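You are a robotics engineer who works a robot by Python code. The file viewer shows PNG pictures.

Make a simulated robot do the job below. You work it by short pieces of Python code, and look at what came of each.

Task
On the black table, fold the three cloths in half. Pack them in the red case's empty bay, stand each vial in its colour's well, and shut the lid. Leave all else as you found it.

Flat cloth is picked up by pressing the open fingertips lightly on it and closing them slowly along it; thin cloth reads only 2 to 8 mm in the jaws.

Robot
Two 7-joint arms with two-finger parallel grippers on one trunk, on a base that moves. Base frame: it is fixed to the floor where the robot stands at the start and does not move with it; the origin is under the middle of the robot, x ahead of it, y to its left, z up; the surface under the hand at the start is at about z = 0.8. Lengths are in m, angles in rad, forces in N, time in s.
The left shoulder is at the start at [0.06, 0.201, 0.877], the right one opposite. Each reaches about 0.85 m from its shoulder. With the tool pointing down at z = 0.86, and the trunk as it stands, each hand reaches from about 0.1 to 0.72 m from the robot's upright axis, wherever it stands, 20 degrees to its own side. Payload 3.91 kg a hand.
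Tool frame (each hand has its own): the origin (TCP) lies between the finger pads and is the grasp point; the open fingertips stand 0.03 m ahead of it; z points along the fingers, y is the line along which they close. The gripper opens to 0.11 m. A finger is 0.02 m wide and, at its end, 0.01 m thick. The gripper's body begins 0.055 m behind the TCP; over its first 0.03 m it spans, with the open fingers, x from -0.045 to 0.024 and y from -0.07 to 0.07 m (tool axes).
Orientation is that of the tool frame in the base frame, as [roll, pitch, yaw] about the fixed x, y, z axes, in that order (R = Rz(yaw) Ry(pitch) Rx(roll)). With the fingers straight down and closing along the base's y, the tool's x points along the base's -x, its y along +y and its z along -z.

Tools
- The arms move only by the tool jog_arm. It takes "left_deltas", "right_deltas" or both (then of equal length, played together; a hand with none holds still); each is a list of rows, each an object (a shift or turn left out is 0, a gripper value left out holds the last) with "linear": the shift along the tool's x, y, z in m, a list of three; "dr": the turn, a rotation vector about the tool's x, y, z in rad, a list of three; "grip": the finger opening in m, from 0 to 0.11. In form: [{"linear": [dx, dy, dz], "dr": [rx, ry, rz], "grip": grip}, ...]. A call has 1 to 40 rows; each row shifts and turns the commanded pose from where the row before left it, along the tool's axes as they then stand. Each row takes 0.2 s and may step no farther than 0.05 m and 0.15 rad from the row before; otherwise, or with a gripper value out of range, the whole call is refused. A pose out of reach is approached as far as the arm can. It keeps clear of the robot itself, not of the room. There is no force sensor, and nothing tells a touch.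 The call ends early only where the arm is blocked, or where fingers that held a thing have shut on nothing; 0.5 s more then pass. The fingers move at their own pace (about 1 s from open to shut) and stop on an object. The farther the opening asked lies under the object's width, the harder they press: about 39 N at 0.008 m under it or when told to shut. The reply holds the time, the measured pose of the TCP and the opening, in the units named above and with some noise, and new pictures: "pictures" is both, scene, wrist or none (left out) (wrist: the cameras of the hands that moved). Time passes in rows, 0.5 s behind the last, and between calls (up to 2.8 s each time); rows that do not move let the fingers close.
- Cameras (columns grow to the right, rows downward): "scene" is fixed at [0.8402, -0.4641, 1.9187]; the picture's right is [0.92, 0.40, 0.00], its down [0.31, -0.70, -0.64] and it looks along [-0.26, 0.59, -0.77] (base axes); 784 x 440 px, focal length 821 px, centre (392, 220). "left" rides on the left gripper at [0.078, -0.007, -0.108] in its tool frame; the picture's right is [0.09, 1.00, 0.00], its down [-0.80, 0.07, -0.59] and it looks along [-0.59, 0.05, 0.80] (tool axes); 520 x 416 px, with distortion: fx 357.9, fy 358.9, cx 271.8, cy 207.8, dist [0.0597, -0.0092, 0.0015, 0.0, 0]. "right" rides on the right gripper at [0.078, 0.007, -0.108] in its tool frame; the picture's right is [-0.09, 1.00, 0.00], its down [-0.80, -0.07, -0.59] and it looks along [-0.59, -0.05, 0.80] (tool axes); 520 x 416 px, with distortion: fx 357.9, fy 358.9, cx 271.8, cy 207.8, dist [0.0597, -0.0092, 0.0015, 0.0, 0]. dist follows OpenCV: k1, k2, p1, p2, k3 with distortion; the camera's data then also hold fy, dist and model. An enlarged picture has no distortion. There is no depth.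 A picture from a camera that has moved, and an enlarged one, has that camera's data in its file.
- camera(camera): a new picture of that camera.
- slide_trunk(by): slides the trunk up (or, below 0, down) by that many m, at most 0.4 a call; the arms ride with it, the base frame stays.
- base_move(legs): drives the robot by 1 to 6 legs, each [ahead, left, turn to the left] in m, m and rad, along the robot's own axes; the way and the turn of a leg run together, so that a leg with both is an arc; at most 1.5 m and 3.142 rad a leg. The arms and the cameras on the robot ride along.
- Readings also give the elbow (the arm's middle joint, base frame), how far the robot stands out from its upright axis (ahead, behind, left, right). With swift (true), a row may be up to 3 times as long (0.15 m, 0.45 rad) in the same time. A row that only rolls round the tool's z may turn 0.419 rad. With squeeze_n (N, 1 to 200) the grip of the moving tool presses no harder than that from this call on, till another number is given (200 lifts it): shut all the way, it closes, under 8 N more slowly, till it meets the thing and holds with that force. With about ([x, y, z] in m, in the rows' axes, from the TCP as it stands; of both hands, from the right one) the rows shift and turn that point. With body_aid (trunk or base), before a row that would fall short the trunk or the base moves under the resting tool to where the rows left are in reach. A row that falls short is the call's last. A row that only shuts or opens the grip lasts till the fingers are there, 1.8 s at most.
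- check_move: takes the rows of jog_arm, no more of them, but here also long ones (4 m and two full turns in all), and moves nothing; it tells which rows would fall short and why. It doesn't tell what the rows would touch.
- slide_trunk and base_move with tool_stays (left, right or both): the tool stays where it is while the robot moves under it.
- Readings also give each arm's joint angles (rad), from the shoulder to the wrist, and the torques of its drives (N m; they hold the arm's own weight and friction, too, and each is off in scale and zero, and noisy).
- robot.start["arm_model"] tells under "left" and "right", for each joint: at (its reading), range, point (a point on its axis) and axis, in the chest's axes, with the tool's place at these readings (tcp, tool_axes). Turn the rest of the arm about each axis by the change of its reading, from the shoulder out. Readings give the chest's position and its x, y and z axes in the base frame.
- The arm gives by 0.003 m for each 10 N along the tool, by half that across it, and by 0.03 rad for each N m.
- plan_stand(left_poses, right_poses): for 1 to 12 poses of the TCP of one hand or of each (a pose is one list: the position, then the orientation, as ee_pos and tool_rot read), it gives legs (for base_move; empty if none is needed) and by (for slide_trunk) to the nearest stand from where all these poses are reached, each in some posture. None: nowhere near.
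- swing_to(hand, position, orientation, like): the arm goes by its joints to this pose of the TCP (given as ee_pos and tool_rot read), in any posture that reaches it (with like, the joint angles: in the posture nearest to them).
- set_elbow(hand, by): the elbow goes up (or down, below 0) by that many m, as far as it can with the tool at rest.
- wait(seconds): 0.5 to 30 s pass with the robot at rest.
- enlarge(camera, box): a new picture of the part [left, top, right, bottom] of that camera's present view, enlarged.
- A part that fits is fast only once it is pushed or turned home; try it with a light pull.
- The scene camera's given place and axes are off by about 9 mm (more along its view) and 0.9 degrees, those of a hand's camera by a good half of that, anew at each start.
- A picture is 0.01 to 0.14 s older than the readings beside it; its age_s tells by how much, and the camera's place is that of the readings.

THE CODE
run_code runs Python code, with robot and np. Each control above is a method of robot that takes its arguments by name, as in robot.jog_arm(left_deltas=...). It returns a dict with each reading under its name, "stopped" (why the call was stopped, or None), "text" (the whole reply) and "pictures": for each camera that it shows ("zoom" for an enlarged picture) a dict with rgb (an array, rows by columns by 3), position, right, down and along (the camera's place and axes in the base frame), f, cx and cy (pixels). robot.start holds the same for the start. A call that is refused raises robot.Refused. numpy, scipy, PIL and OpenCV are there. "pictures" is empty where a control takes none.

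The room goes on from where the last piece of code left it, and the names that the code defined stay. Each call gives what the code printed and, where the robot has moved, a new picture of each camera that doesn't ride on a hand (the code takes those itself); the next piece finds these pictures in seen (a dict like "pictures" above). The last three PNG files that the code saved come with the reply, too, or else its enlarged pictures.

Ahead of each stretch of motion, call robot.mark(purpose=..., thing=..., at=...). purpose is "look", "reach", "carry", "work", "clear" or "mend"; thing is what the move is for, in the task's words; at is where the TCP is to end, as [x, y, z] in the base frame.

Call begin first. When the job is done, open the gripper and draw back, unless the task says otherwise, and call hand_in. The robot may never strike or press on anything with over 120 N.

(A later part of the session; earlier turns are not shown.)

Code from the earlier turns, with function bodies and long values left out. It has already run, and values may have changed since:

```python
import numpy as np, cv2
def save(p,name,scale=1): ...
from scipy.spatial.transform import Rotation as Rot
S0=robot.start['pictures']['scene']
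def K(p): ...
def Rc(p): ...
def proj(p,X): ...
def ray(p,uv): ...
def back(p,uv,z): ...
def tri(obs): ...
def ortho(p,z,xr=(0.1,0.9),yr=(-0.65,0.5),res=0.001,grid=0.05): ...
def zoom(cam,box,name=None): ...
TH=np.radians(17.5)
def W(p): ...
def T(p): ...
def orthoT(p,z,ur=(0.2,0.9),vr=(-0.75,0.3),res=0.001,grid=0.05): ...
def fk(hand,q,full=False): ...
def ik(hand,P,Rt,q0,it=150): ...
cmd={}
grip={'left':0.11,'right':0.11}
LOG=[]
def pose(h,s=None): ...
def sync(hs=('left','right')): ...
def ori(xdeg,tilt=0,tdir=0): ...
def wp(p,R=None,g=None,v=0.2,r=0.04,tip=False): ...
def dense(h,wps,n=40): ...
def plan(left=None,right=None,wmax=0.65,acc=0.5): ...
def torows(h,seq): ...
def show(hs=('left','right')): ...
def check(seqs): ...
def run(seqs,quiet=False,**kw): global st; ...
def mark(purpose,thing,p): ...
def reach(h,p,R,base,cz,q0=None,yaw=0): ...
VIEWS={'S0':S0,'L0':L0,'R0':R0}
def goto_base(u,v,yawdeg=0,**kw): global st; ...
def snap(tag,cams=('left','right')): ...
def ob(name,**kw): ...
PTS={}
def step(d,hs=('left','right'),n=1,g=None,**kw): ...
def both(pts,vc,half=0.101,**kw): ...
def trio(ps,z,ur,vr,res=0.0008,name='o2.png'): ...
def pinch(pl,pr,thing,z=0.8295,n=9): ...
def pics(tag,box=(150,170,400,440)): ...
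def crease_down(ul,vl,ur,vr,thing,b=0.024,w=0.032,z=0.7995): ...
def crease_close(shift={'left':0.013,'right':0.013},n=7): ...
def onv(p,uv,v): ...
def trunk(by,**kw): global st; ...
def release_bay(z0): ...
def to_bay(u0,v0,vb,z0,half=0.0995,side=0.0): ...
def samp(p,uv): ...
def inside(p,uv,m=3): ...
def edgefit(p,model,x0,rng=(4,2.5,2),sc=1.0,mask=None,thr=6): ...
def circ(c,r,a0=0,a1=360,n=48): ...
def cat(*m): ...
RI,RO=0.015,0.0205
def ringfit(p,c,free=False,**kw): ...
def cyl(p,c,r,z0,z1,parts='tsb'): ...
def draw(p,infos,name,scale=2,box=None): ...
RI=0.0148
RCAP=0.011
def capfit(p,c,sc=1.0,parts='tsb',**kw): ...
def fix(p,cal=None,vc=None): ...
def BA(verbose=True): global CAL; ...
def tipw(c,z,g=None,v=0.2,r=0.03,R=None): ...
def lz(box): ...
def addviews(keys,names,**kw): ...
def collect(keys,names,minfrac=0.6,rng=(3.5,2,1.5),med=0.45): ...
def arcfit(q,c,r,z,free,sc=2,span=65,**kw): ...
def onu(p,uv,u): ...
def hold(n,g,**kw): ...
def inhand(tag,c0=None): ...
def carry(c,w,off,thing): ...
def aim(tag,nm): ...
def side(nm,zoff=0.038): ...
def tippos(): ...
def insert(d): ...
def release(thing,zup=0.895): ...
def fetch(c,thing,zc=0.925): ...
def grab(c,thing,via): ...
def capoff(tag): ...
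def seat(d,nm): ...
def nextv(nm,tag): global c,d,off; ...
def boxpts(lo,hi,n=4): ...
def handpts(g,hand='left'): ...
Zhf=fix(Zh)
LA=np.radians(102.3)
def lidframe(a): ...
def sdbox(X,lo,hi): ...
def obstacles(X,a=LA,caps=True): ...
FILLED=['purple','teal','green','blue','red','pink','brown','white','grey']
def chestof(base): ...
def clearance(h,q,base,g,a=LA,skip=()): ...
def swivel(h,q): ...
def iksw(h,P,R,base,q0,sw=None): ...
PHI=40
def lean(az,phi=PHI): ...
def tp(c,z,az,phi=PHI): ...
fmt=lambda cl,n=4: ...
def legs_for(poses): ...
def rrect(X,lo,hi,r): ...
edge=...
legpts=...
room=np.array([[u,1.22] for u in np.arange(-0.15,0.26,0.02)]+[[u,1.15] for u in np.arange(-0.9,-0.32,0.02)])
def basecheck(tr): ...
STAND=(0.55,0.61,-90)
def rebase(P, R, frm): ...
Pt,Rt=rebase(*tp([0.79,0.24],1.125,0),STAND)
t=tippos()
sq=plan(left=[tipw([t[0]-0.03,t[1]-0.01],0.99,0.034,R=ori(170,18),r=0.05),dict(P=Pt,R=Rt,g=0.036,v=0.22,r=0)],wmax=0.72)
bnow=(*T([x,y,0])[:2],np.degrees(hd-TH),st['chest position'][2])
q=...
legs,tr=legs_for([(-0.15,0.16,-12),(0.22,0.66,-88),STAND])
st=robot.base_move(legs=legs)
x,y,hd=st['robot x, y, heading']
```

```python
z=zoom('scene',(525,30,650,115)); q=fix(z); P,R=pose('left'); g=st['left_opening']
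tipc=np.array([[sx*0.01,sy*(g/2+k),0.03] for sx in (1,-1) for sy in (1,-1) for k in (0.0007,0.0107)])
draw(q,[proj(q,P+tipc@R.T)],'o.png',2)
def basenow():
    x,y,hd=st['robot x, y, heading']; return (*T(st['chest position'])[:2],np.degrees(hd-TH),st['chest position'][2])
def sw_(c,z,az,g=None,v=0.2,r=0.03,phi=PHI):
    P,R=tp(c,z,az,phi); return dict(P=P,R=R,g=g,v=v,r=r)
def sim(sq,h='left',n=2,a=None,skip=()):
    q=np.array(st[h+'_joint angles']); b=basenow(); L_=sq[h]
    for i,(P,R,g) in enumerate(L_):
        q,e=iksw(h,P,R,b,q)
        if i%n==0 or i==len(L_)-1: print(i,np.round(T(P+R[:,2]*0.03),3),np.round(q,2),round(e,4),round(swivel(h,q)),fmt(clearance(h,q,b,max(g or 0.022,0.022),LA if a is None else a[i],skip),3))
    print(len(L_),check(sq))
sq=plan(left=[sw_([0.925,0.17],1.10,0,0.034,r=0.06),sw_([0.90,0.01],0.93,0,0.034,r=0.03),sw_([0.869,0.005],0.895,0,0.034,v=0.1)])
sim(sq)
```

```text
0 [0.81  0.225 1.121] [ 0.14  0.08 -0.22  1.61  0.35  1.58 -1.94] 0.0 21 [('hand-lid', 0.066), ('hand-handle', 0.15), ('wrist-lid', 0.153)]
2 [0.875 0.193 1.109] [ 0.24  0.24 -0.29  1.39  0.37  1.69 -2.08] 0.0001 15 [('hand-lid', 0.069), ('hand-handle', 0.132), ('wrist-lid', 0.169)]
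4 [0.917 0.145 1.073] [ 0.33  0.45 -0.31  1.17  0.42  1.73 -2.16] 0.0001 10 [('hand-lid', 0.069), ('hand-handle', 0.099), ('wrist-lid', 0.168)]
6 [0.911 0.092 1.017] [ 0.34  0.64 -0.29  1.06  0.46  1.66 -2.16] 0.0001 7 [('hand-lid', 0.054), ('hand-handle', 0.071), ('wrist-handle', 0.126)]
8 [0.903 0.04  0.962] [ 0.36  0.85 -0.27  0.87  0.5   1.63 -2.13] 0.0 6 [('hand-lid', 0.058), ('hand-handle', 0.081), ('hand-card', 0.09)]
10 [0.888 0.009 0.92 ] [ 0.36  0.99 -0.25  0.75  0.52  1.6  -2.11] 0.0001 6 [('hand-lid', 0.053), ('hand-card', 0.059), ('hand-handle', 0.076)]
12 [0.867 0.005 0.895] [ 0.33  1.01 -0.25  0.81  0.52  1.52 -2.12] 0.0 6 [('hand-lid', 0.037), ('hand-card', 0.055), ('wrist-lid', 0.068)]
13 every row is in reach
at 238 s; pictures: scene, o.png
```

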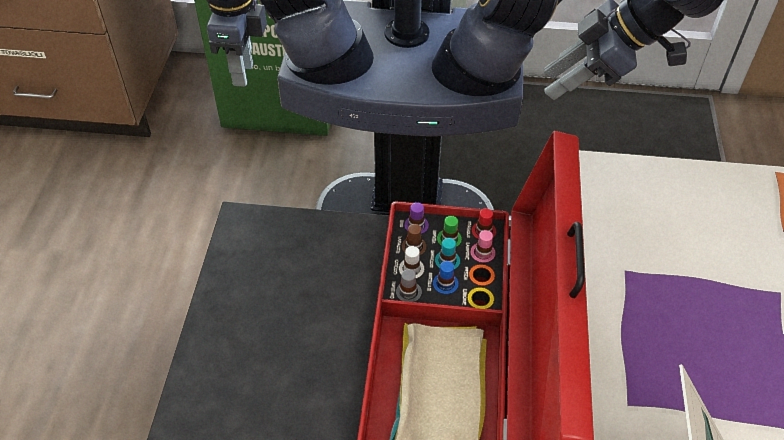

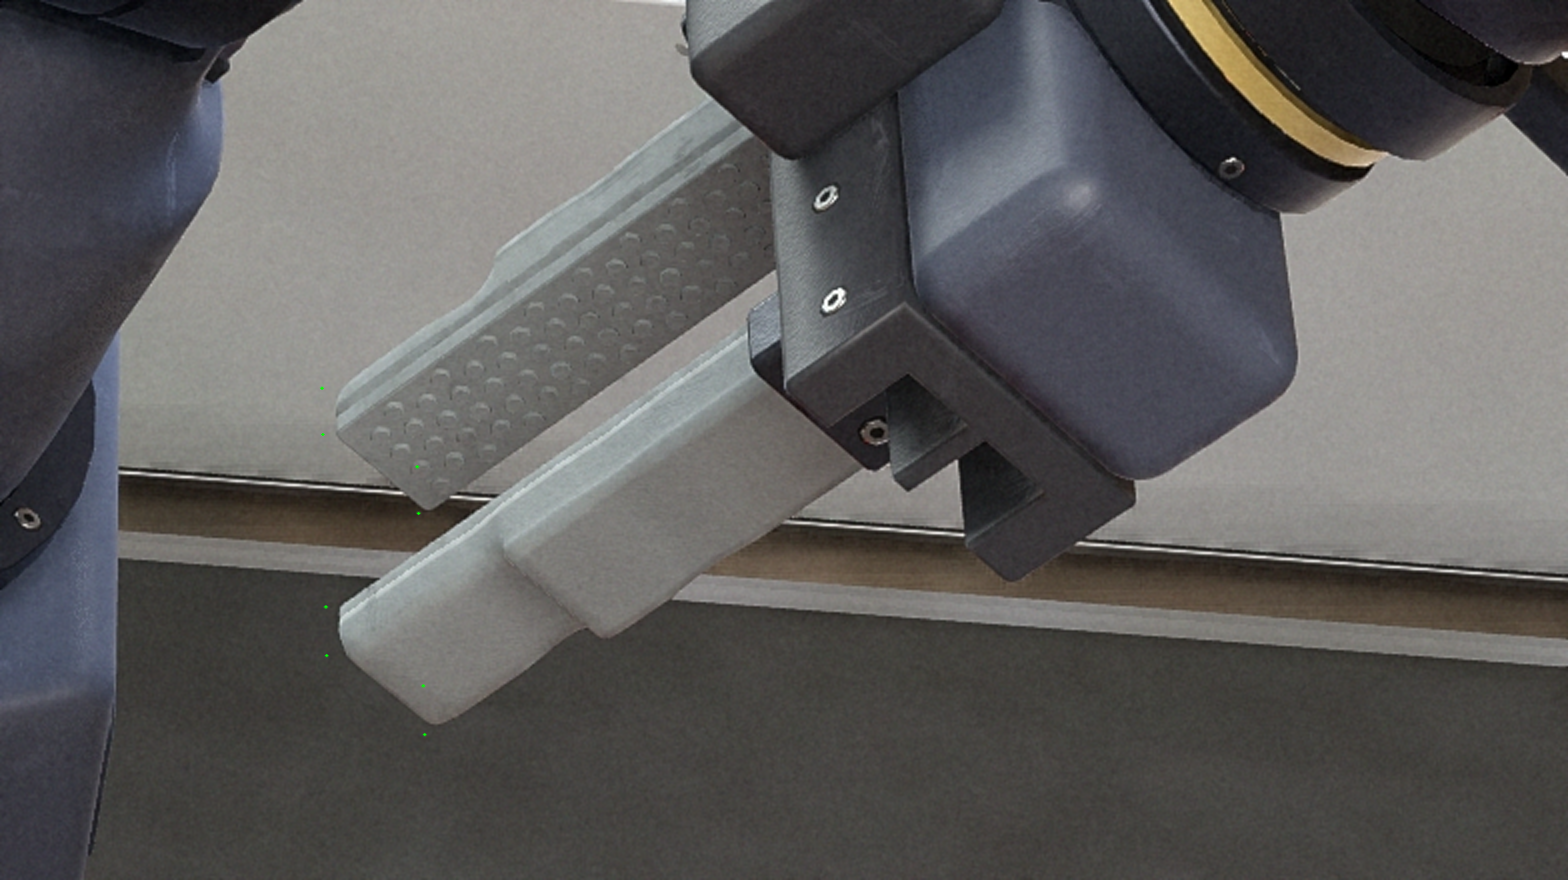

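```python
mark('reach','yellow vial',[0.848,0.005,0.878])
run(sq); print(swivel('left',st['left_joint angles']),fmt(clearance('left',st['left_joint angles'],basenow(),0.034),5))
p,=snap('61',('left',)); save(p,'o.png',2)
```

```text
left T [0.8874 0.0057 0.9189] err mm [1.1 0.7 0.9] rot [-0.    -0.002 -0.001] open 0.0349 q [0.335, 0.997, -0.236, 0.826, 0.506, 1.511, -2.122] tq [-6.9, -19.38, 1.18, -5.87, 0.64, 0.44, -0.02]
t 241.2 stopped None chest [0.5566 0.6018 1.0554]
6.679103677554931 [('hand-lid', 0.037), ('hand-card', 0.057), ('wrist-lid', 0.068), ('hand-handle', 0.068), ('fore-card', 0.075)]
at 241 s; pictures: scene, o.png
```

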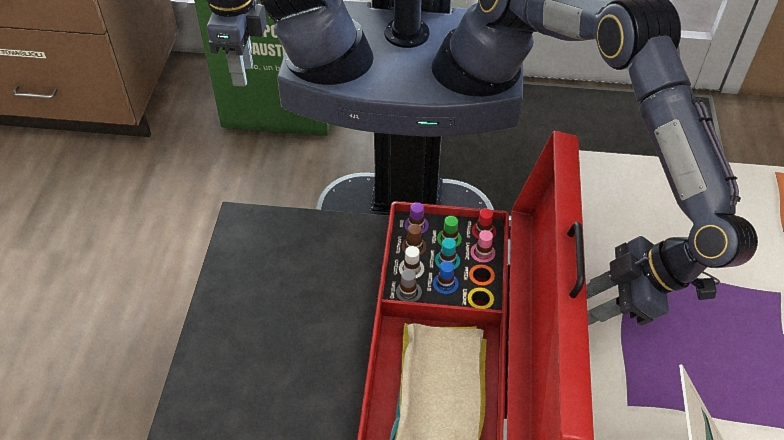

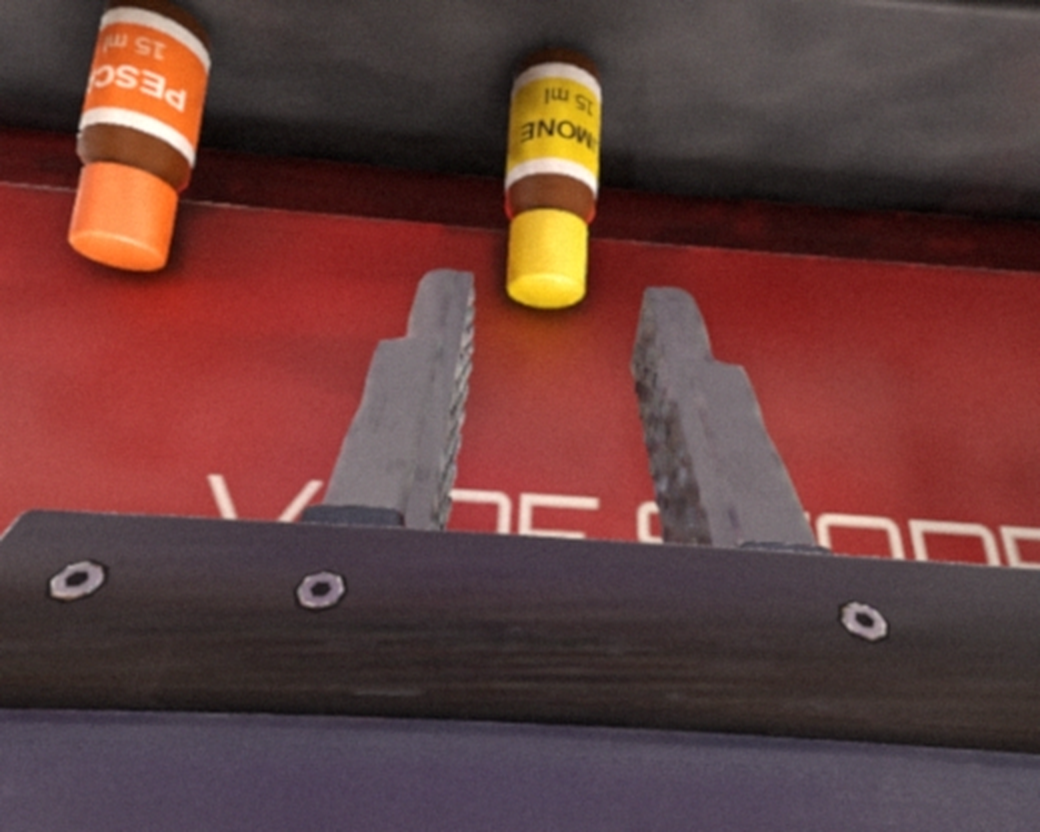

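```python
def vialmodel(q,x,parts='all'):
    c=[x[0],x[1]]; dz=x[2] if len(x)>2 else 0
    d=T(q['position'])[:2]-np.array(c); az=np.degrees(np.arctan2(d[1],d[0]))
    m=[circ([c[0],c[1],z+dz],0.0134,az-65,az+65,24) for z in (0.8062,0.8106,0.8362,0.8407)]
    m.append(cyl(q,c,RCAP,0.8505+dz,0.8697+dz,'tsb' if parts=='all' else 'tb')); m.append(cyl(q,c,0.0134,0.803+dz,0.838+dz,'s'))
    return cat(*m)
def vialfit(q,x0,parts='all',rng=(2,1.5,1)): return edgefit(q,lambda x:vialmodel(q,x,parts),x0,sc=2,rng=rng)
Y1=lz((200,15,360,165)); O1=lz((0,0,160,145)); p=fix(VIEWS['L61']); res={}
ims=[]
for nm,Zv,uv in (('yellow',Y1,(558/2,62/2)),('orange',O1,(155/2,10/2))):
    q=fix(Zv); e=T(back(p,uv,0.8062)); d=T(p['position'])[:2]-e[:2]; c=e[:2]-d/np.linalg.norm(d)*0.0134
    x,f=vialfit(q,c,rng=(3,2,1)); x3,f3=vialfit(q,[x[0],x[1],0.0]); print(nm,c,x,f['inl'],f['N'],x3,f3['inl'],f3['med']); res[nm]=x3; ims.append(draw(q,[f3],None,2)[:830])
save(np.hstack(ims),'o.png',0.75)
print('lid lower back edge',[T(back(p,np.array(uv)/2,0.8485)) for uv in [(10,182),(300,212),(700,246),(1030,270)]])
print('table far edge',T(back(p,(950/2,8/2),0.80)),'case foot',T(back(p,(800/2,203/2),0.80)))
```

```text
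yellow [0.8234 0.0067] [0.8229 0.0066] 169 180 [ 0.8221  0.0065 -0.0006] 161 0.395695704696182
orange [0.8282 0.1229] [0.8261 0.1217] 168 180 [ 0.826   0.1218 -0.0001] 166 0.23498459022634482
lid lower back edge [array([0.818 , 0.1577, 0.8485]), array([0.8165, 0.0796, 0.8485]), array([ 0.8163, -0.04  ,  0.8485]), array([ 0.8161, -0.1417,  0.8485])]
table far edge [ 0.8601 -0.0919  0.8   ] case foot [ 0.7643 -0.094   0.8   ]
at 241 s; pictures: o.png
```

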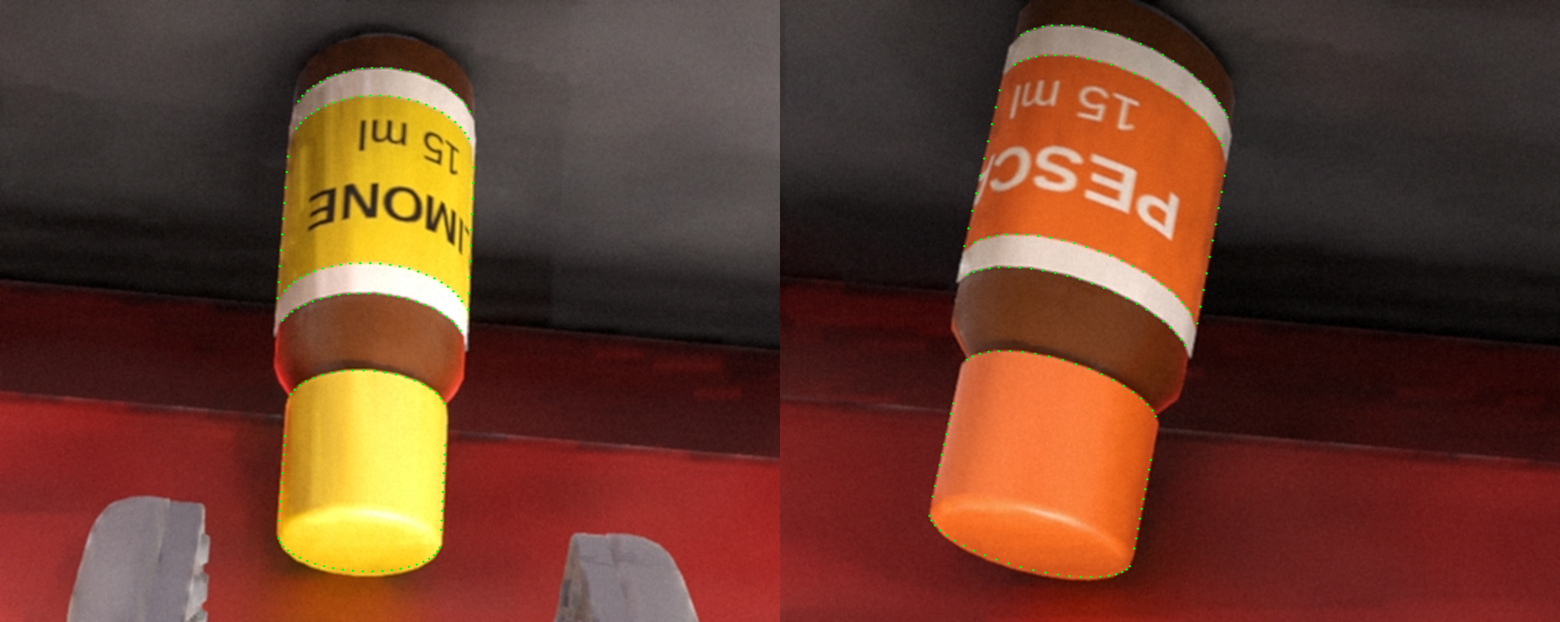

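```python
def tiltmodel(q,x,parts='all'):
    P,Q=vialmodel(q,[x[0],x[1],x[2]],parts); c=W([x[0],x[1],0.8]); M=Rot.from_rotvec(W([-x[4],x[3],0])/0.069).as_matrix()
    return (P-c)@M.T+c,(Q-c)@M.T+c
for nm,Zv in (('yellow',Y1),('orange',O1)):
    q=fix(Zv); x,f=edgefit(q,lambda x:tiltmodel(q,x),np.r_[res[nm],0,0],sc=2,rng=(2,1.5,1)); print(nm,x,f['inl'],f['med'])
    c=res[nm]; x,f=edgefit(q,lambda y:cyl(q,[y[0],y[1]],RCAP,0.8505+y[2],0.8697+y[2]),c,sc=2,rng=(2,1.5,1)); print(' cap',x,f['inl'],f['med'])
# lid's inner face and rim from the front views
print('inner corner line',[T(ray(fix(VIEWS['L46']),(740/2,297/2))[0]),T(fix(VIEWS['L46'])['position'])])
print('inner corner',T(tri([(fix(VIEWS['L46']),(735/2,298/2)),(fix(VIEWS['L51']),(1098/2.5,585/2.5)),(fix(VIEWS['L53g']),(752/2,385/2)),(Zhf,(190,45))])[0]))
Zc=zoom('scene',(535,120,605,175),'z.png')
```

```text
yellow [0.8234 0.0066 0.0009 0.0015 0.0001] 180 0.2277263792981718
 cap [0.8259 0.0067 0.0015] 60 0.13386445515785772
orange [ 0.8266  0.1215  0.0007  0.0008 -0.0005] 180 0.20729712480860832
 cap [0.8278 0.1207 0.0009] 64 0.2755844811777269
inner corner line [array([ 0.7121,  0.3038, -0.6329]), array([0.551 , 0.1131, 1.0733])]
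inner corner [0.8067 0.2193 0.8482]
at 241 s; pictures: z.png
```

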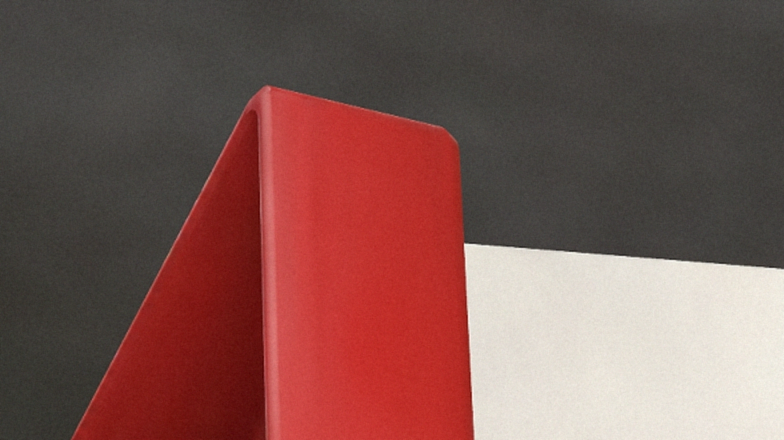

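```python
ZT2=0.8545; FW2=0.0
YV=np.array([0.8255,0.0064]); ORV=np.array([0.8275,0.1213])
sq=plan(left=[sw_(YV+[0.010,0],ZT2+0.010,0,0.034,v=0.08,r=0.004),sw_(YV,ZT2,0,0.034,v=0.03)]); sq['left']+=[(sq['left'][-1][0],sq['left'][-1][1],0.0)]
sim(sq,n=4)
mark('reach','yellow vial',T(sq['left'][-1][0]))
run(sq,squeeze_n=12)
p,=snap('62',('left',)); save(p,'o.png',2)
def inhand2(tag,x0=(0,0,0,0,0)):
    """vial in the hand, in the frame of the insertion attitude: foot offset, dz, top's lean"""
    z=lz((200,50,360,200)); VIEWS['L'+tag]=z; P,R=z['tcp']; q=fix(z); Pn,Rn=tp([0.5,0],ZT2,180); M=Rn@R.T
    q2=dict(q); q2['position']=Pn+M@(q['position']-P)
    for k in ('right','down','along'): q2[k]=M@q[k]
    best=None
    for du in (-0.003,0,0.003):
        x,f=edgefit(q2,lambda x:tiltmodel(q2,x,'tb'),np.array(x0)+[0.5+du,0,0,0,0],sc=2,rng=(2.5,1.5,1))
        if f and (best is None or f['inl']>best[1]['inl']): best=(x,f)
    x,f=best; x=x-[0.5,0,0,0,0]; print('in hand mm',np.round(x*1e3,1),f['inl'],f['N'],round(f['med'],2)); return x,draw(q2,[f],None,1)
xh,im=inhand2('62h'); save(im,'o2.png',2)
```

```text
0 [0.858 0.005 0.887] [ 0.33  1.01 -0.23  0.85  0.51  1.48 -2.13] 0.0 7 [('hand-lid', 0.031), ('hand-card', 0.055), ('wrist-lid', 0.062)]
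4 [0.829 0.006 0.858] [ 0.29  1.03 -0.22  0.94  0.52  1.37 -2.14] 0.0001 7 [('hand-lid', 0.008), ('wrist-lid', 0.039), ('hand-table', 0.052)]
6 [0.825 0.006 0.854] [ 0.29  1.03 -0.22  0.95  0.52  1.36 -2.14] 0.0001 8 [('hand-lid', 0.005), ('wrist-lid', 0.037), ('hand-table', 0.048)]
7 every row is in reach
left T [0.8458 0.0071 0.878 ] err mm [1.  0.7 0.5] rot [-0.    -0.    -0.001] open 0.0208 q [0.295, 1.019, -0.213, 0.956, 0.511, 1.354, -2.143] tq [-7.11, -19.19, 1.32, -5.53, 0.59, 0.48, 0.02]
t 244.2 stopped None chest [0.5566 0.6017 1.0554]
in hand mm [ 3.7  0.3  0.2 -1.4 -1.2] 126 160 0.21
at 244 s; pictures: scene, o.png, o2.png
```

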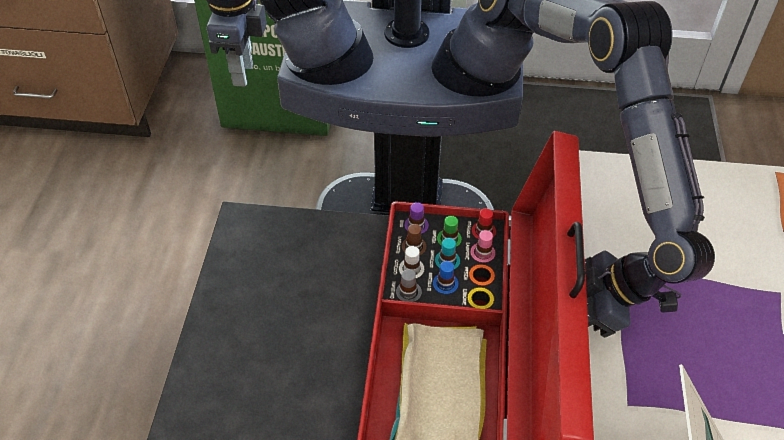

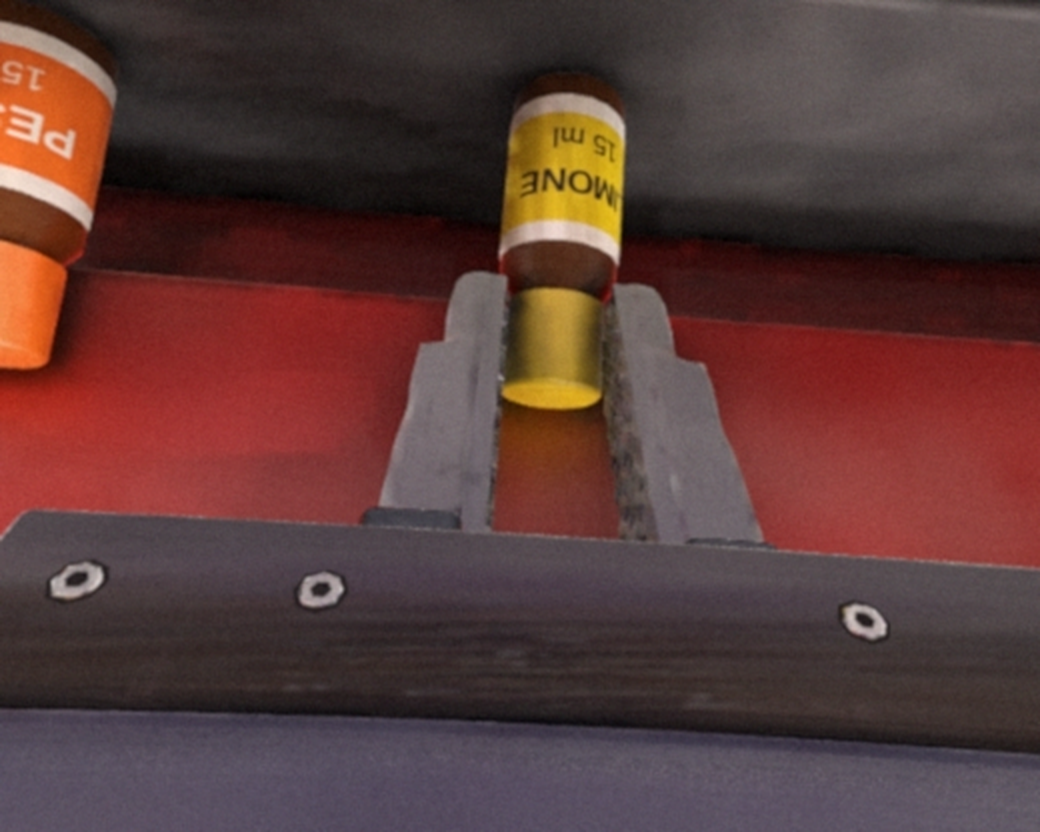

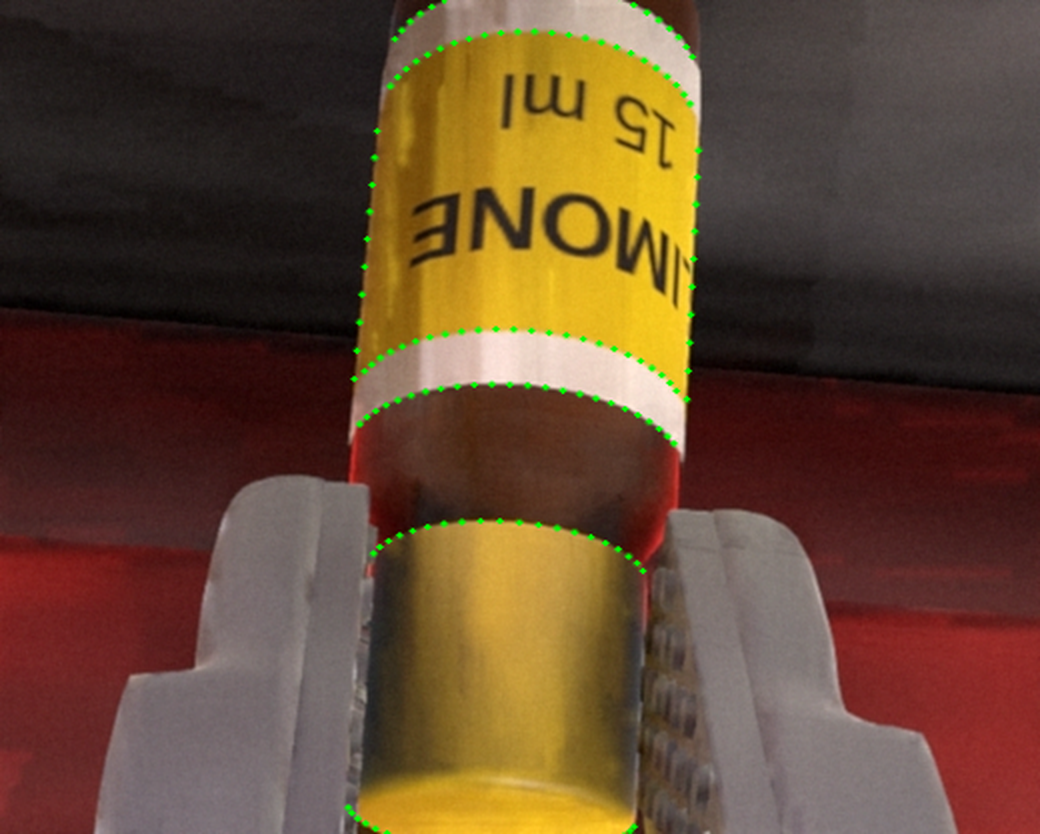

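```python
_hp=handpts
HELD=False
def handpts(g,hand='left'):
    P=_hp(g,hand)
    if HELD and hand=='left':
        Pn,Rn=tp([0.5,0],ZT2,180); V=np.vstack([circ([0.503,0,z],r,n=10)[0] for z,r in ((0.8,0.0135),(0.84,0.0135),(0.87,0.011))]); P=np.vstack([P,(V-Pn)@Rn])
    return P
HELD=True
def over(c,w,xh):
    t=np.array(w[:2])-xh[:2]
    return plan(left=[sw_(c+[0.016,0],ZT2+0.007,0,v=0.04,r=0.008),sw_([0.872,c[1]+0.1*(0.09-c[1])],0.93,0,v=0.15,r=0.04),sw_([0.895,0.085],1.11,15,v=0.2,r=0.04),sw_([0.835,0.095],1.145,62,r=0.03),sw_([0.755,0.09],1.135,122,r=0.03),sw_([t[0]-0.003,t[1]+0.005],1.0,175,r=0.04),sw_(t,0.955,180,v=0.15,r=0.01),sw_(t,ZT2+0.039,180,v=0.09)],wmax=0.72)
sq=over(YV,PTS['w_yellow'],xh); sim(sq,n=2)
```

```text
0 [0.833 0.006 0.858] [ 0.31  1.03 -0.21  0.93  0.51  1.37 -2.14] 0.0 8 [('hand-table', 0.003), ('hand-lid', 0.003), ('wrist-lid', 0.043)]
2 [0.848 0.008 0.875] [ 0.32  1.01 -0.22  0.9   0.5   1.43 -2.13] 0.0 8 [('hand-lid', 0.014), ('hand-table', 0.021), ('wrist-lid', 0.054)]
4 [0.869 0.017 0.929] [ 0.33  0.92 -0.23  0.88  0.49  1.53 -2.1 ] 0.0001 8 [('hand-lid', 0.024), ('hand-handle', 0.055), ('wrist-lid', 0.065)]
6 [0.881 0.042 1.   ] [ 0.3   0.72 -0.25  1.01  0.5   1.55 -2.02] 0.0 8 [('hand-lid', 0.02), ('hand-handle', 0.037), ('wrist-handle', 0.085)]
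8 [0.89  0.07  1.073] [ 0.27  0.54 -0.28  1.08  0.5   1.59 -1.9 ] 0.0001 10 [('hand-lid', 0.027), ('hand-handle', 0.039), ('hand-card', 0.13)]
10 [0.879 0.086 1.115] [ 0.18  0.36 -0.32  1.24  0.5   1.46 -1.7 ] 0.0001 13 [('hand-lid', 0.023), ('hand-handle', 0.042), ('wrist-handle', 0.159)]
12 [0.862 0.089 1.129] [ 0.05  0.2  -0.34  1.44  0.44  1.2  -1.42] 0.0002 17 [('hand-lid', 0.032), ('hand-handle', 0.035), ('wrist-handle', 0.166)]
14 [0.841 0.092 1.139] [-0.1   0.06 -0.33  1.62  0.26  0.94 -1.  ] 0.0 23 [('hand-handle', 0.036), ('hand-lid', 0.038), ('wrist-lid', 0.169)]
16 [0.82  0.092 1.143] [-0.21 -0.01 -0.25  1.74 -0.1   0.74 -0.4 ] 0.0 27 [('hand-handle', 0.038), ('hand-lid', 0.039), ('wrist-lid', 0.163)]
18 [0.799 0.09  1.14 ] [-0.3   0.   -0.14  1.81 -0.56  0.73  0.33] 0.0 27 [('hand-lid', 0.037), ('hand-handle', 0.044), ('wrist-lid', 0.158)]
20 [0.777 0.089 1.138] [-0.4   0.08 -0.07  1.8  -0.88  0.89  0.94] 0.0 25 [('hand-lid', 0.04), ('hand-handle', 0.057), ('wrist-lid', 0.164)]
22 [0.76  0.088 1.129] [-0.49  0.22 -0.05  1.74 -1.01  1.1   1.35] 0.0001 22 [('hand-lid', 0.045), ('hand-handle', 0.068), ('wrist-lid', 0.171)]
24 [0.746 0.079 1.094] [-0.54  0.41 -0.08  1.66 -1.03  1.24  1.67] 0.0001 18 [('hand-lid', 0.05), ('hand-handle', 0.071), ('wrist-lid', 0.162)]
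26 [0.736 0.069 1.052] [-0.55  0.61 -0.13  1.52 -0.97  1.35  1.92] 0.0001 15 [('hand-lid', 0.06), ('hand-handle', 0.077), ('hand-caps', 0.122)]
28 [0.726 0.061 1.012] [-0.53  0.81 -0.17  1.34 -0.87  1.47  2.11] 0.0001 12 [('hand-lid', 0.073), ('hand-caps', 0.082), ('hand-handle', 0.088)]
30 [0.723 0.053 0.963] [-0.49  0.95 -0.18  1.25 -0.81  1.48  2.22] 0.0001 10 [('hand-caps', 0.035), ('hand-lid', 0.058), ('hand-case', 0.058)]
32 [0.724 0.052 0.926] [-0.47  1.01 -0.19  1.26 -0.81  1.42  2.28] 0.0 10 [('hand-case', 0.021), ('hand-lid', 0.033), ('hand-caps', 0.036)]
34 [0.724 0.052 0.894] [-0.45  1.06 -0.19  1.27 -0.82  1.36  2.32] 0.0 9 [('hand-case', -0.011), ('hand-caps', 0.026), ('hand-lid', 0.033)]
35 every row is in reach
at 244 s; pictures: scene
```

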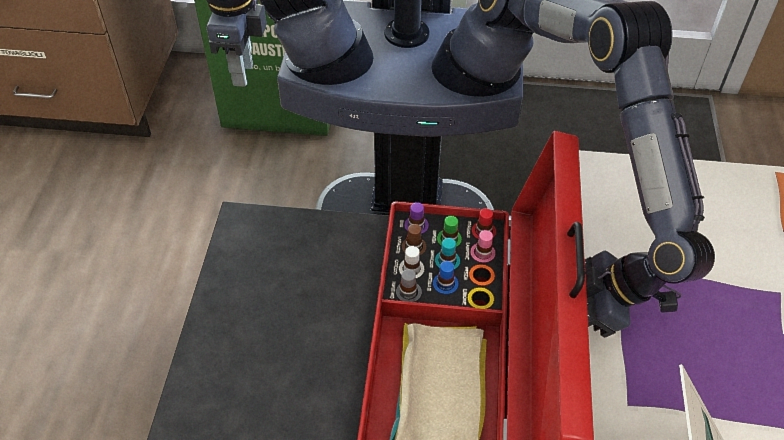

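```python
def over(c,w,xh):
    t=np.array(w[:2])-xh[:2]
    return plan(left=[sw_(c+[0.016,0],ZT2+0.006,0,v=0.04,r=0.008),sw_([0.878,c[1]+0.1*(0.09-c[1])],0.93,0,v=0.15,r=0.04),sw_([0.903,0.085],1.118,15,v=0.2,r=0.04),sw_([0.835,0.095],1.148,62,r=0.03),sw_([0.755,0.09],1.135,122,r=0.03),sw_([t[0]-0.003,t[1]+0.005],1.0,175,r=0.04),sw_(t,0.955,180,v=0.15,r=0.01),sw_(t,ZT2+0.039,180,v=0.09)],wmax=0.72)
sq=over(YV,PTS['w_yellow'],xh); txt=check(sq); print(len(sq['left']),txt); assert 'every row' in txt
mark('carry','yellow vial',T(sq['left'][-1][0])-[0,0,0.034]); run(sq)
def inhand2(tag,x0=(0,0,0,0,0)):
    z=lz((185,35,375,210)); VIEWS['L'+tag]=z; P,R=z['tcp']; q=fix(z); Pn,Rn=tp([0.5,0],ZT2,180); M=Rn@R.T
    q2=dict(q); q2['position']=Pn+M@(q['position']-P)
    for k in ('right','down','along'): q2[k]=M@q[k]
    best=None
    for du in (-0.003,0,0.003):
        x,f=edgefit(q2,lambda x:tiltmodel(q2,x,'tb'),np.array(x0)+[0.5+du,0,0,0,0],sc=2,rng=(2.5,1.5,1))
        if f and (best is None or f['inl']>best[1]['inl']): best=(x,f)
    x,f=best; x=x-[0.5,0,0,0,0]; print('in hand mm',np.round(x*1e3,1),f['inl'],f['N'],round(f['med'],2)); return x,draw(q2,[f],None,1)
def aim2(tag,nm,x0):
    xh,im=inhand2(tag+'h',x0); w=PTS['w_'+nm]; P,R=pose('left'); Pn,Rn=tp([0.5,0],ZT2,180)
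    band=T(P+R@Rn.T@(W([0.5+xh[0]+0.09*xh[3],xh[1]+0.09*xh[4],0.8062+xh[2]])-Pn))
    z=lz((190,0,380,150)); q=fix(z)
    xr,fr=edgefit(q,lambda x:cat(circ([x[0],x[1],w[2]],RO,80,280,50),circ([x[0],x[1],w[2]],RI,110,250,30)),w[:2],sc=2,rng=(3,1.5,1))
    print('hand: ring',xr,fr['inl'],'band',band,'to go',np.round((xr-band[:2])*1e3,1))
    save(np.hstack([im,draw(q,[fr],None,1)[:im.shape[0]]]),'o.png',1.5)
    uv=proj(fix(S0),W(w))[0]; s=fix(zoom('scene',(int(uv[0]-65),int(uv[1]-50),int(uv[0]+66),int(uv[1]+24))))
    d=T(s['position'])[:2]-w[:2]; az=np.degrees(np.arctan2(d[1],d[0]))
    xs,fs=edgefit(s,lambda x:cat(circ([x[0],x[1],w[2]],RO,az-110,az+110,40),circ([x[0],x[1],w[2]],RI,az-50,az+50,20)),w[:2],sc=2)
    best=None
    for du in (-0.002,0,0.002):
        y,g=edgefit(s,lambda y:cat(circ([y[0],y[1],band[2]],0.0134,az-70,az+70,30),circ([y[0],y[1],band[2]+0.0044],0.0134,az-70,az+70,30),cyl(s,y,0.0134,band[2],band[2]+0.02,'s')),band[:2]+[du,0],sc=2,rng=(2,1.5,1))
        if g and (best is None or g['inl']>best[1]['inl']): best=(y,g)
    y,g=best; print('scene: ring',xs,'band',y,g['inl'],g['N'],'to go',np.round((xs-y)*1e3,1)); draw(s,[fs,g],'o2.png',2)
    return xh
xh=aim2('63','yellow',xh)
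```

```text
35 every row is in reach
left T [0.7038 0.0536 0.9175] err mm [-0.8  1.2  1. ] rot [-0.003  0.002  0.001] open 0.0208 q [-0.456, 1.047, -0.188, 1.288, -0.822, 1.363, 2.323] tq [-6.46, -17.3, 1.08, -4.54, -0.39, 0.44, -0.04]
t 251.7 stopped None chest [0.5556 0.6018 1.055 ]
in hand mm [ 2.8  0.8  0.7 -1.7 -0.9] 157 160 0.3
hand: ring [0.7286 0.0525] 80 band [0.7256 0.0542 0.8469] to go [ 3.  -1.7]
scene: ring [0.7276 0.0527] band [0.7253 0.0538] 75 80 to go [ 2.3 -1.1]
at 252 s; pictures: scene, o.png, o2.png
```

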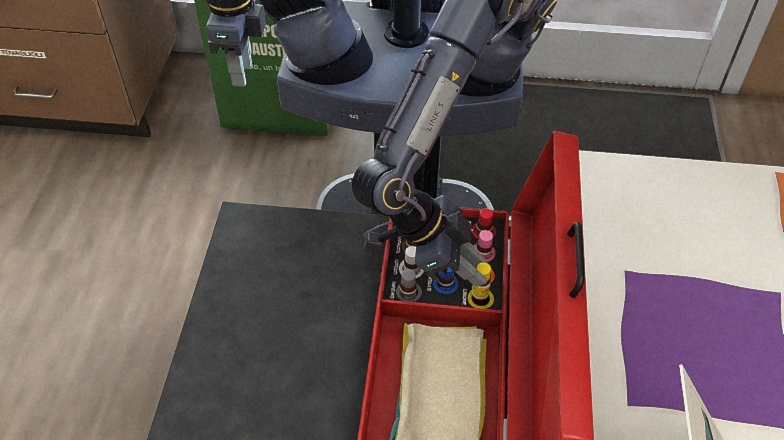

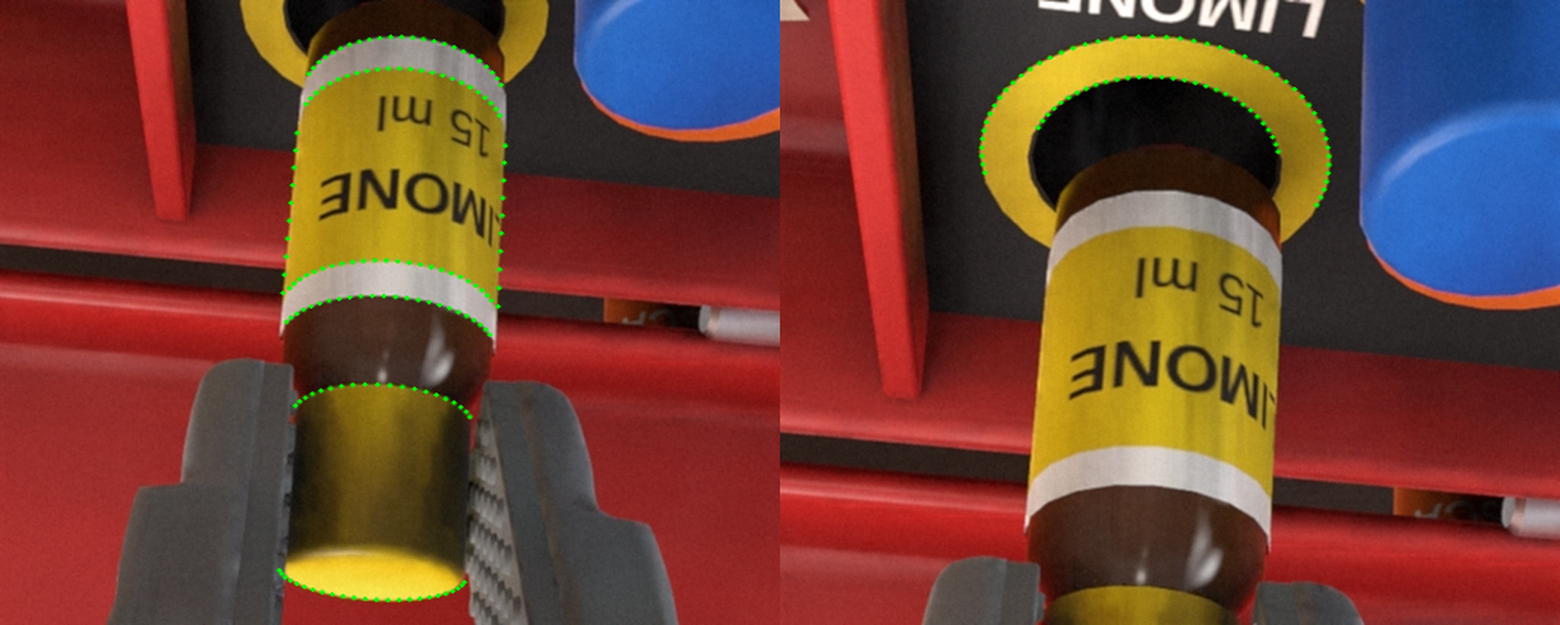

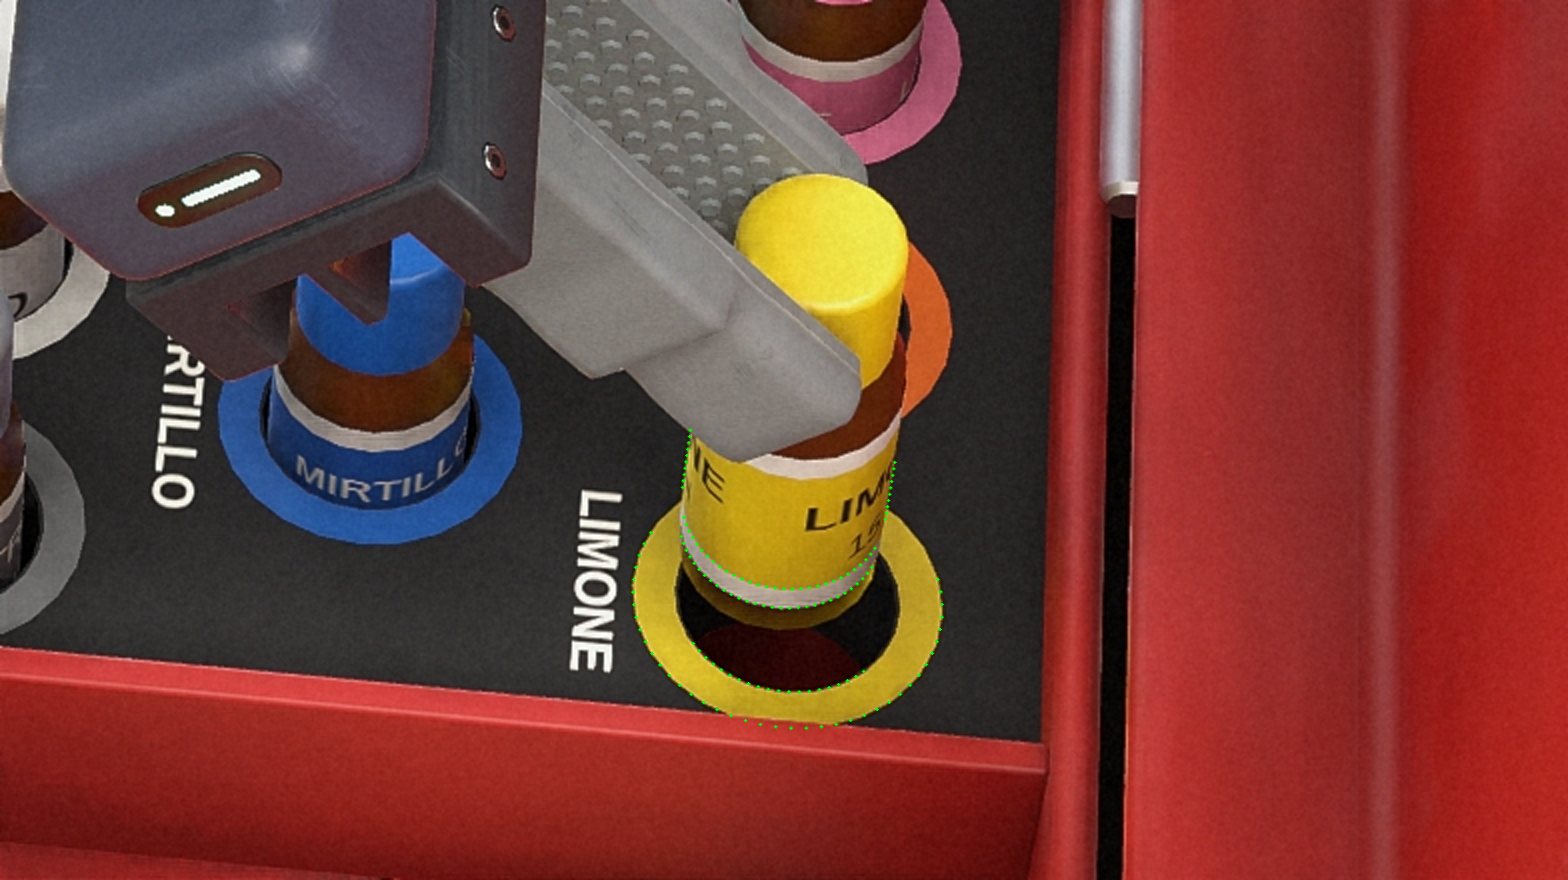

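```python
def tip2(): 
    P,R=cmd['left']; return T(P+R[:,2]*0.03)
def insert2(d):
    t=tip2()[:2]+d
    run(plan(left=[sw_(t,ZT2+0.035,180,v=0.025,r=0.002),sw_(t,ZT2+0.026,180,v=0.025,r=0),sw_(t,ZT2+0.0042,180,v=0.05)]))
insert2(np.array([0.0024,-0.0015]))
p,=snap('64',('left',)); save(p,'o.png',2); x,im=inhand2('64h',xh)
z=zoom('scene',(400,200,560,330),'z.png')
```

```text
left T [0.7065 0.0515 0.8844] err mm [-0.5  0.6  2.7] rot [-0.003 -0.002  0.001] open 0.0208 q [-0.436, 1.112, -0.202, 1.279, -0.827, 1.309, 2.353] tq [-6.33, -15.25, 0.5, -4.05, 0.1, 0.25, -0.05]
t 253.2 stopped None chest [0.5555 0.6022 1.0552]
in hand mm [ 5.   1.   0.4 -3.7 -1.1] 105 160 0.38
at 253 s; pictures: scene, o.png, z.png
```

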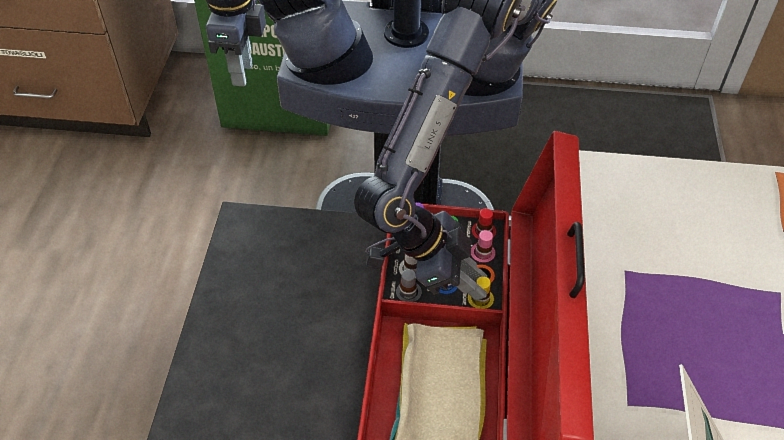

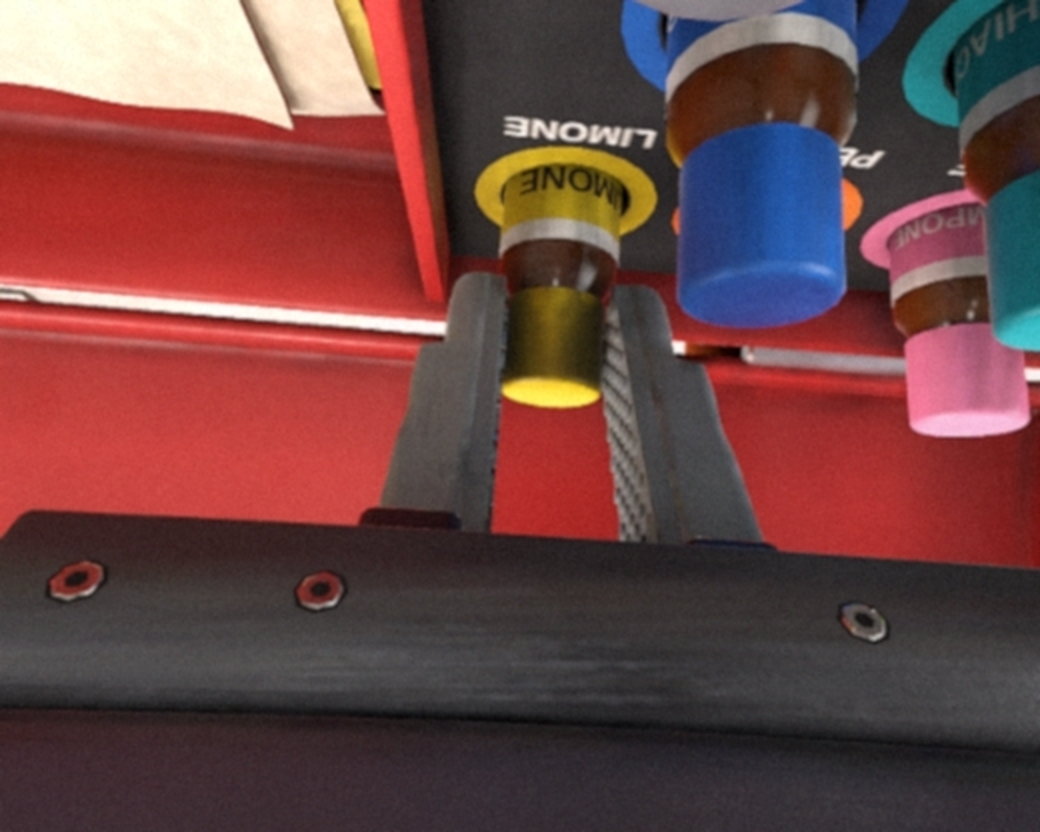

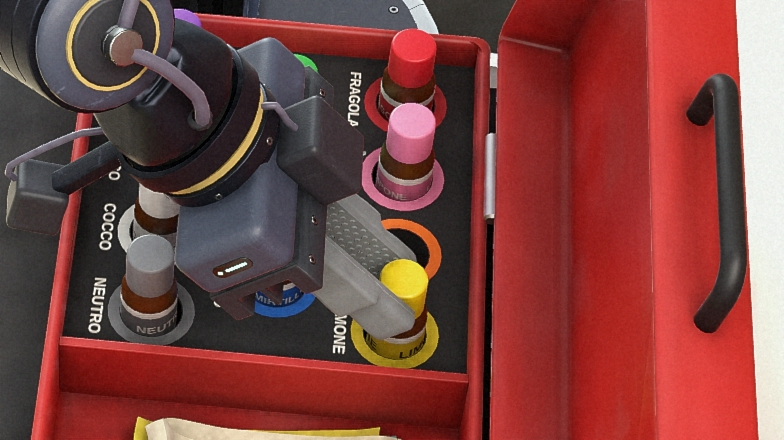

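```python
HELD=False; FILLED.append('yellow')
def release2(thing,g=0.030):
    t=tip2(); mark('clear',thing,[t[0]-0.025,t[1],0.925])
    P,R=cmd['left']; grip['left']=g; sq=plan(left=[sw_([t[0]-0.006,t[1]],0.90,180,g,v=0.12)]); grip['left']=0.0
    sq['left']=[(P,R,g)]+sq['left']; run(sq,quiet=True)
release2('yellow vial')
sq=plan(left=[sw_([0.724,0.06],0.97,172,0.034,r=0.04),sw_([0.765,0.10],1.085,122,r=0.03),sw_([0.84,0.115],1.105,62,r=0.03),sw_([0.90,0.12],1.06,15,r=0.04),sw_([0.895,0.121],0.94,0,r=0.03),sw_(ORV+[0.04,0],0.895,0,v=0.1)],wmax=0.72)
sim(sq,n=3)
```

```text
0 [0.721 0.053 0.917] [-0.48  1.01 -0.2   1.29 -0.82  1.38  2.27] 0.0 9 [('hand-caps', 0.034), ('hand-case', 0.06), ('hand-lid', 0.076)]
3 [0.735 0.069 0.998] [-0.54  0.72 -0.17  1.54 -0.96  1.29  2.06] 0.0 12 [('hand-lid', 0.071), ('hand-handle', 0.096), ('hand-caps', 0.115)]
6 [0.755 0.088 1.054] [-0.52  0.4  -0.12  1.8  -1.09  1.1   1.74] 0.0001 17 [('hand-lid', 0.035), ('hand-handle', 0.077), ('wrist-lid', 0.125)]
9 [0.779 0.101 1.088] [-0.41  0.12 -0.09  1.94 -1.04  0.84  1.21] 0.0 23 [('hand-lid', 0.034), ('hand-handle', 0.069), ('wrist-lid', 0.119)]
12 [0.809 0.106 1.097] [-0.25 -0.02 -0.19  1.95 -0.54  0.57  0.25] 0.0001 26 [('hand-lid', 0.043), ('hand-handle', 0.061), ('wrist-lid', 0.114)]
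15 [0.838 0.113 1.1  ] [-0.17 -0.01 -0.4   1.82  0.2   0.74 -0.91] 0.0002 24 [('hand-lid', 0.045), ('hand-handle', 0.061), ('wrist-lid', 0.128)]
18 [0.869 0.117 1.082] [ 0.    0.18 -0.49  1.6   0.51  1.15 -1.61] 0.0001 14 [('hand-lid', 0.036), ('hand-handle', 0.06), ('wrist-lid', 0.133)]
21 [0.893 0.12  1.051] [ 0.18  0.42 -0.47  1.35  0.55  1.49 -2.03] 0.0001 6 [('hand-lid', 0.032), ('hand-handle', 0.071), ('wrist-lid', 0.135)]
24 [0.892 0.121 0.943] [ 0.28  0.65 -0.42  1.32  0.53  1.46 -2.34] 0.0 2 [('hand-lid', 0.051), ('wrist-lid', 0.089), ('hand-handle', 0.091)]
27 [0.867 0.121 0.895] [ 0.28  0.71 -0.4   1.41  0.56  1.32 -2.39] 0.0 2 [('hand-lid', 0.038), ('wrist-lid', 0.069), ('hand-table', 0.087)]
28 every row is in reach
at 256 s; pictures: scene
```

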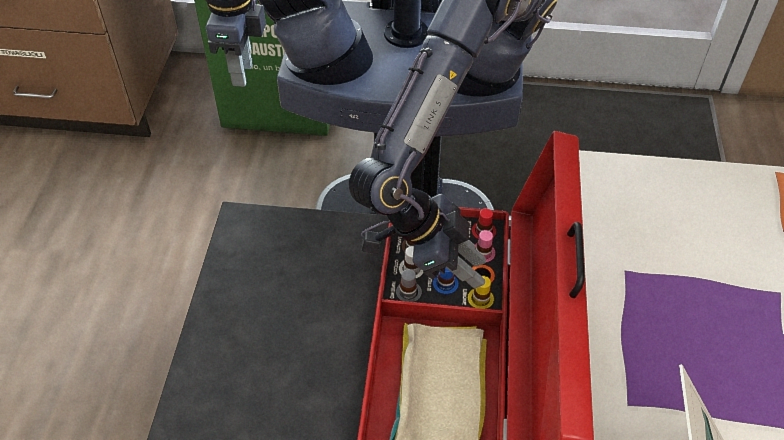

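```python
mark('reach','orange vial',[0.846,0.121,0.878])
run(sq); print(swivel('left',st['left_joint angles']))
p,=snap('65',('left',)); O2=lz((200,15,360,165)); q=fix(O2)
x,f=vialfit(q,ORV,rng=(3,2,1)); x5,f=edgefit(q,lambda x:tiltmodel(q,x),np.r_[x,0,0,0],sc=2,rng=(2,1.5,1)); print(x,x5,f['inl'],f['med']); draw(q,[f],'o.png',2)
z=zoom('scene',(380,190,540,320),'z.png')
```

```text
left T [0.8873 0.1215 0.9187] err mm [0.5 0.2 0.7] rot [0.001 0.005 0.001] open 0.0338 q [0.286, 0.702, -0.38, 1.412, 0.552, 1.321, -2.381] tq [-5.4, -15.27, 1.01, -4.36, 0.55, 0.42, 0.01]
t 262.3 stopped None chest [0.5566 0.6021 1.0549]
3.067143067911945
[0.8258 0.1212] [0.8262 0.1212 0.0006 0.0008 0.0001] 179 0.20199029368348836
at 262 s; pictures: scene, o.png, z.png
```

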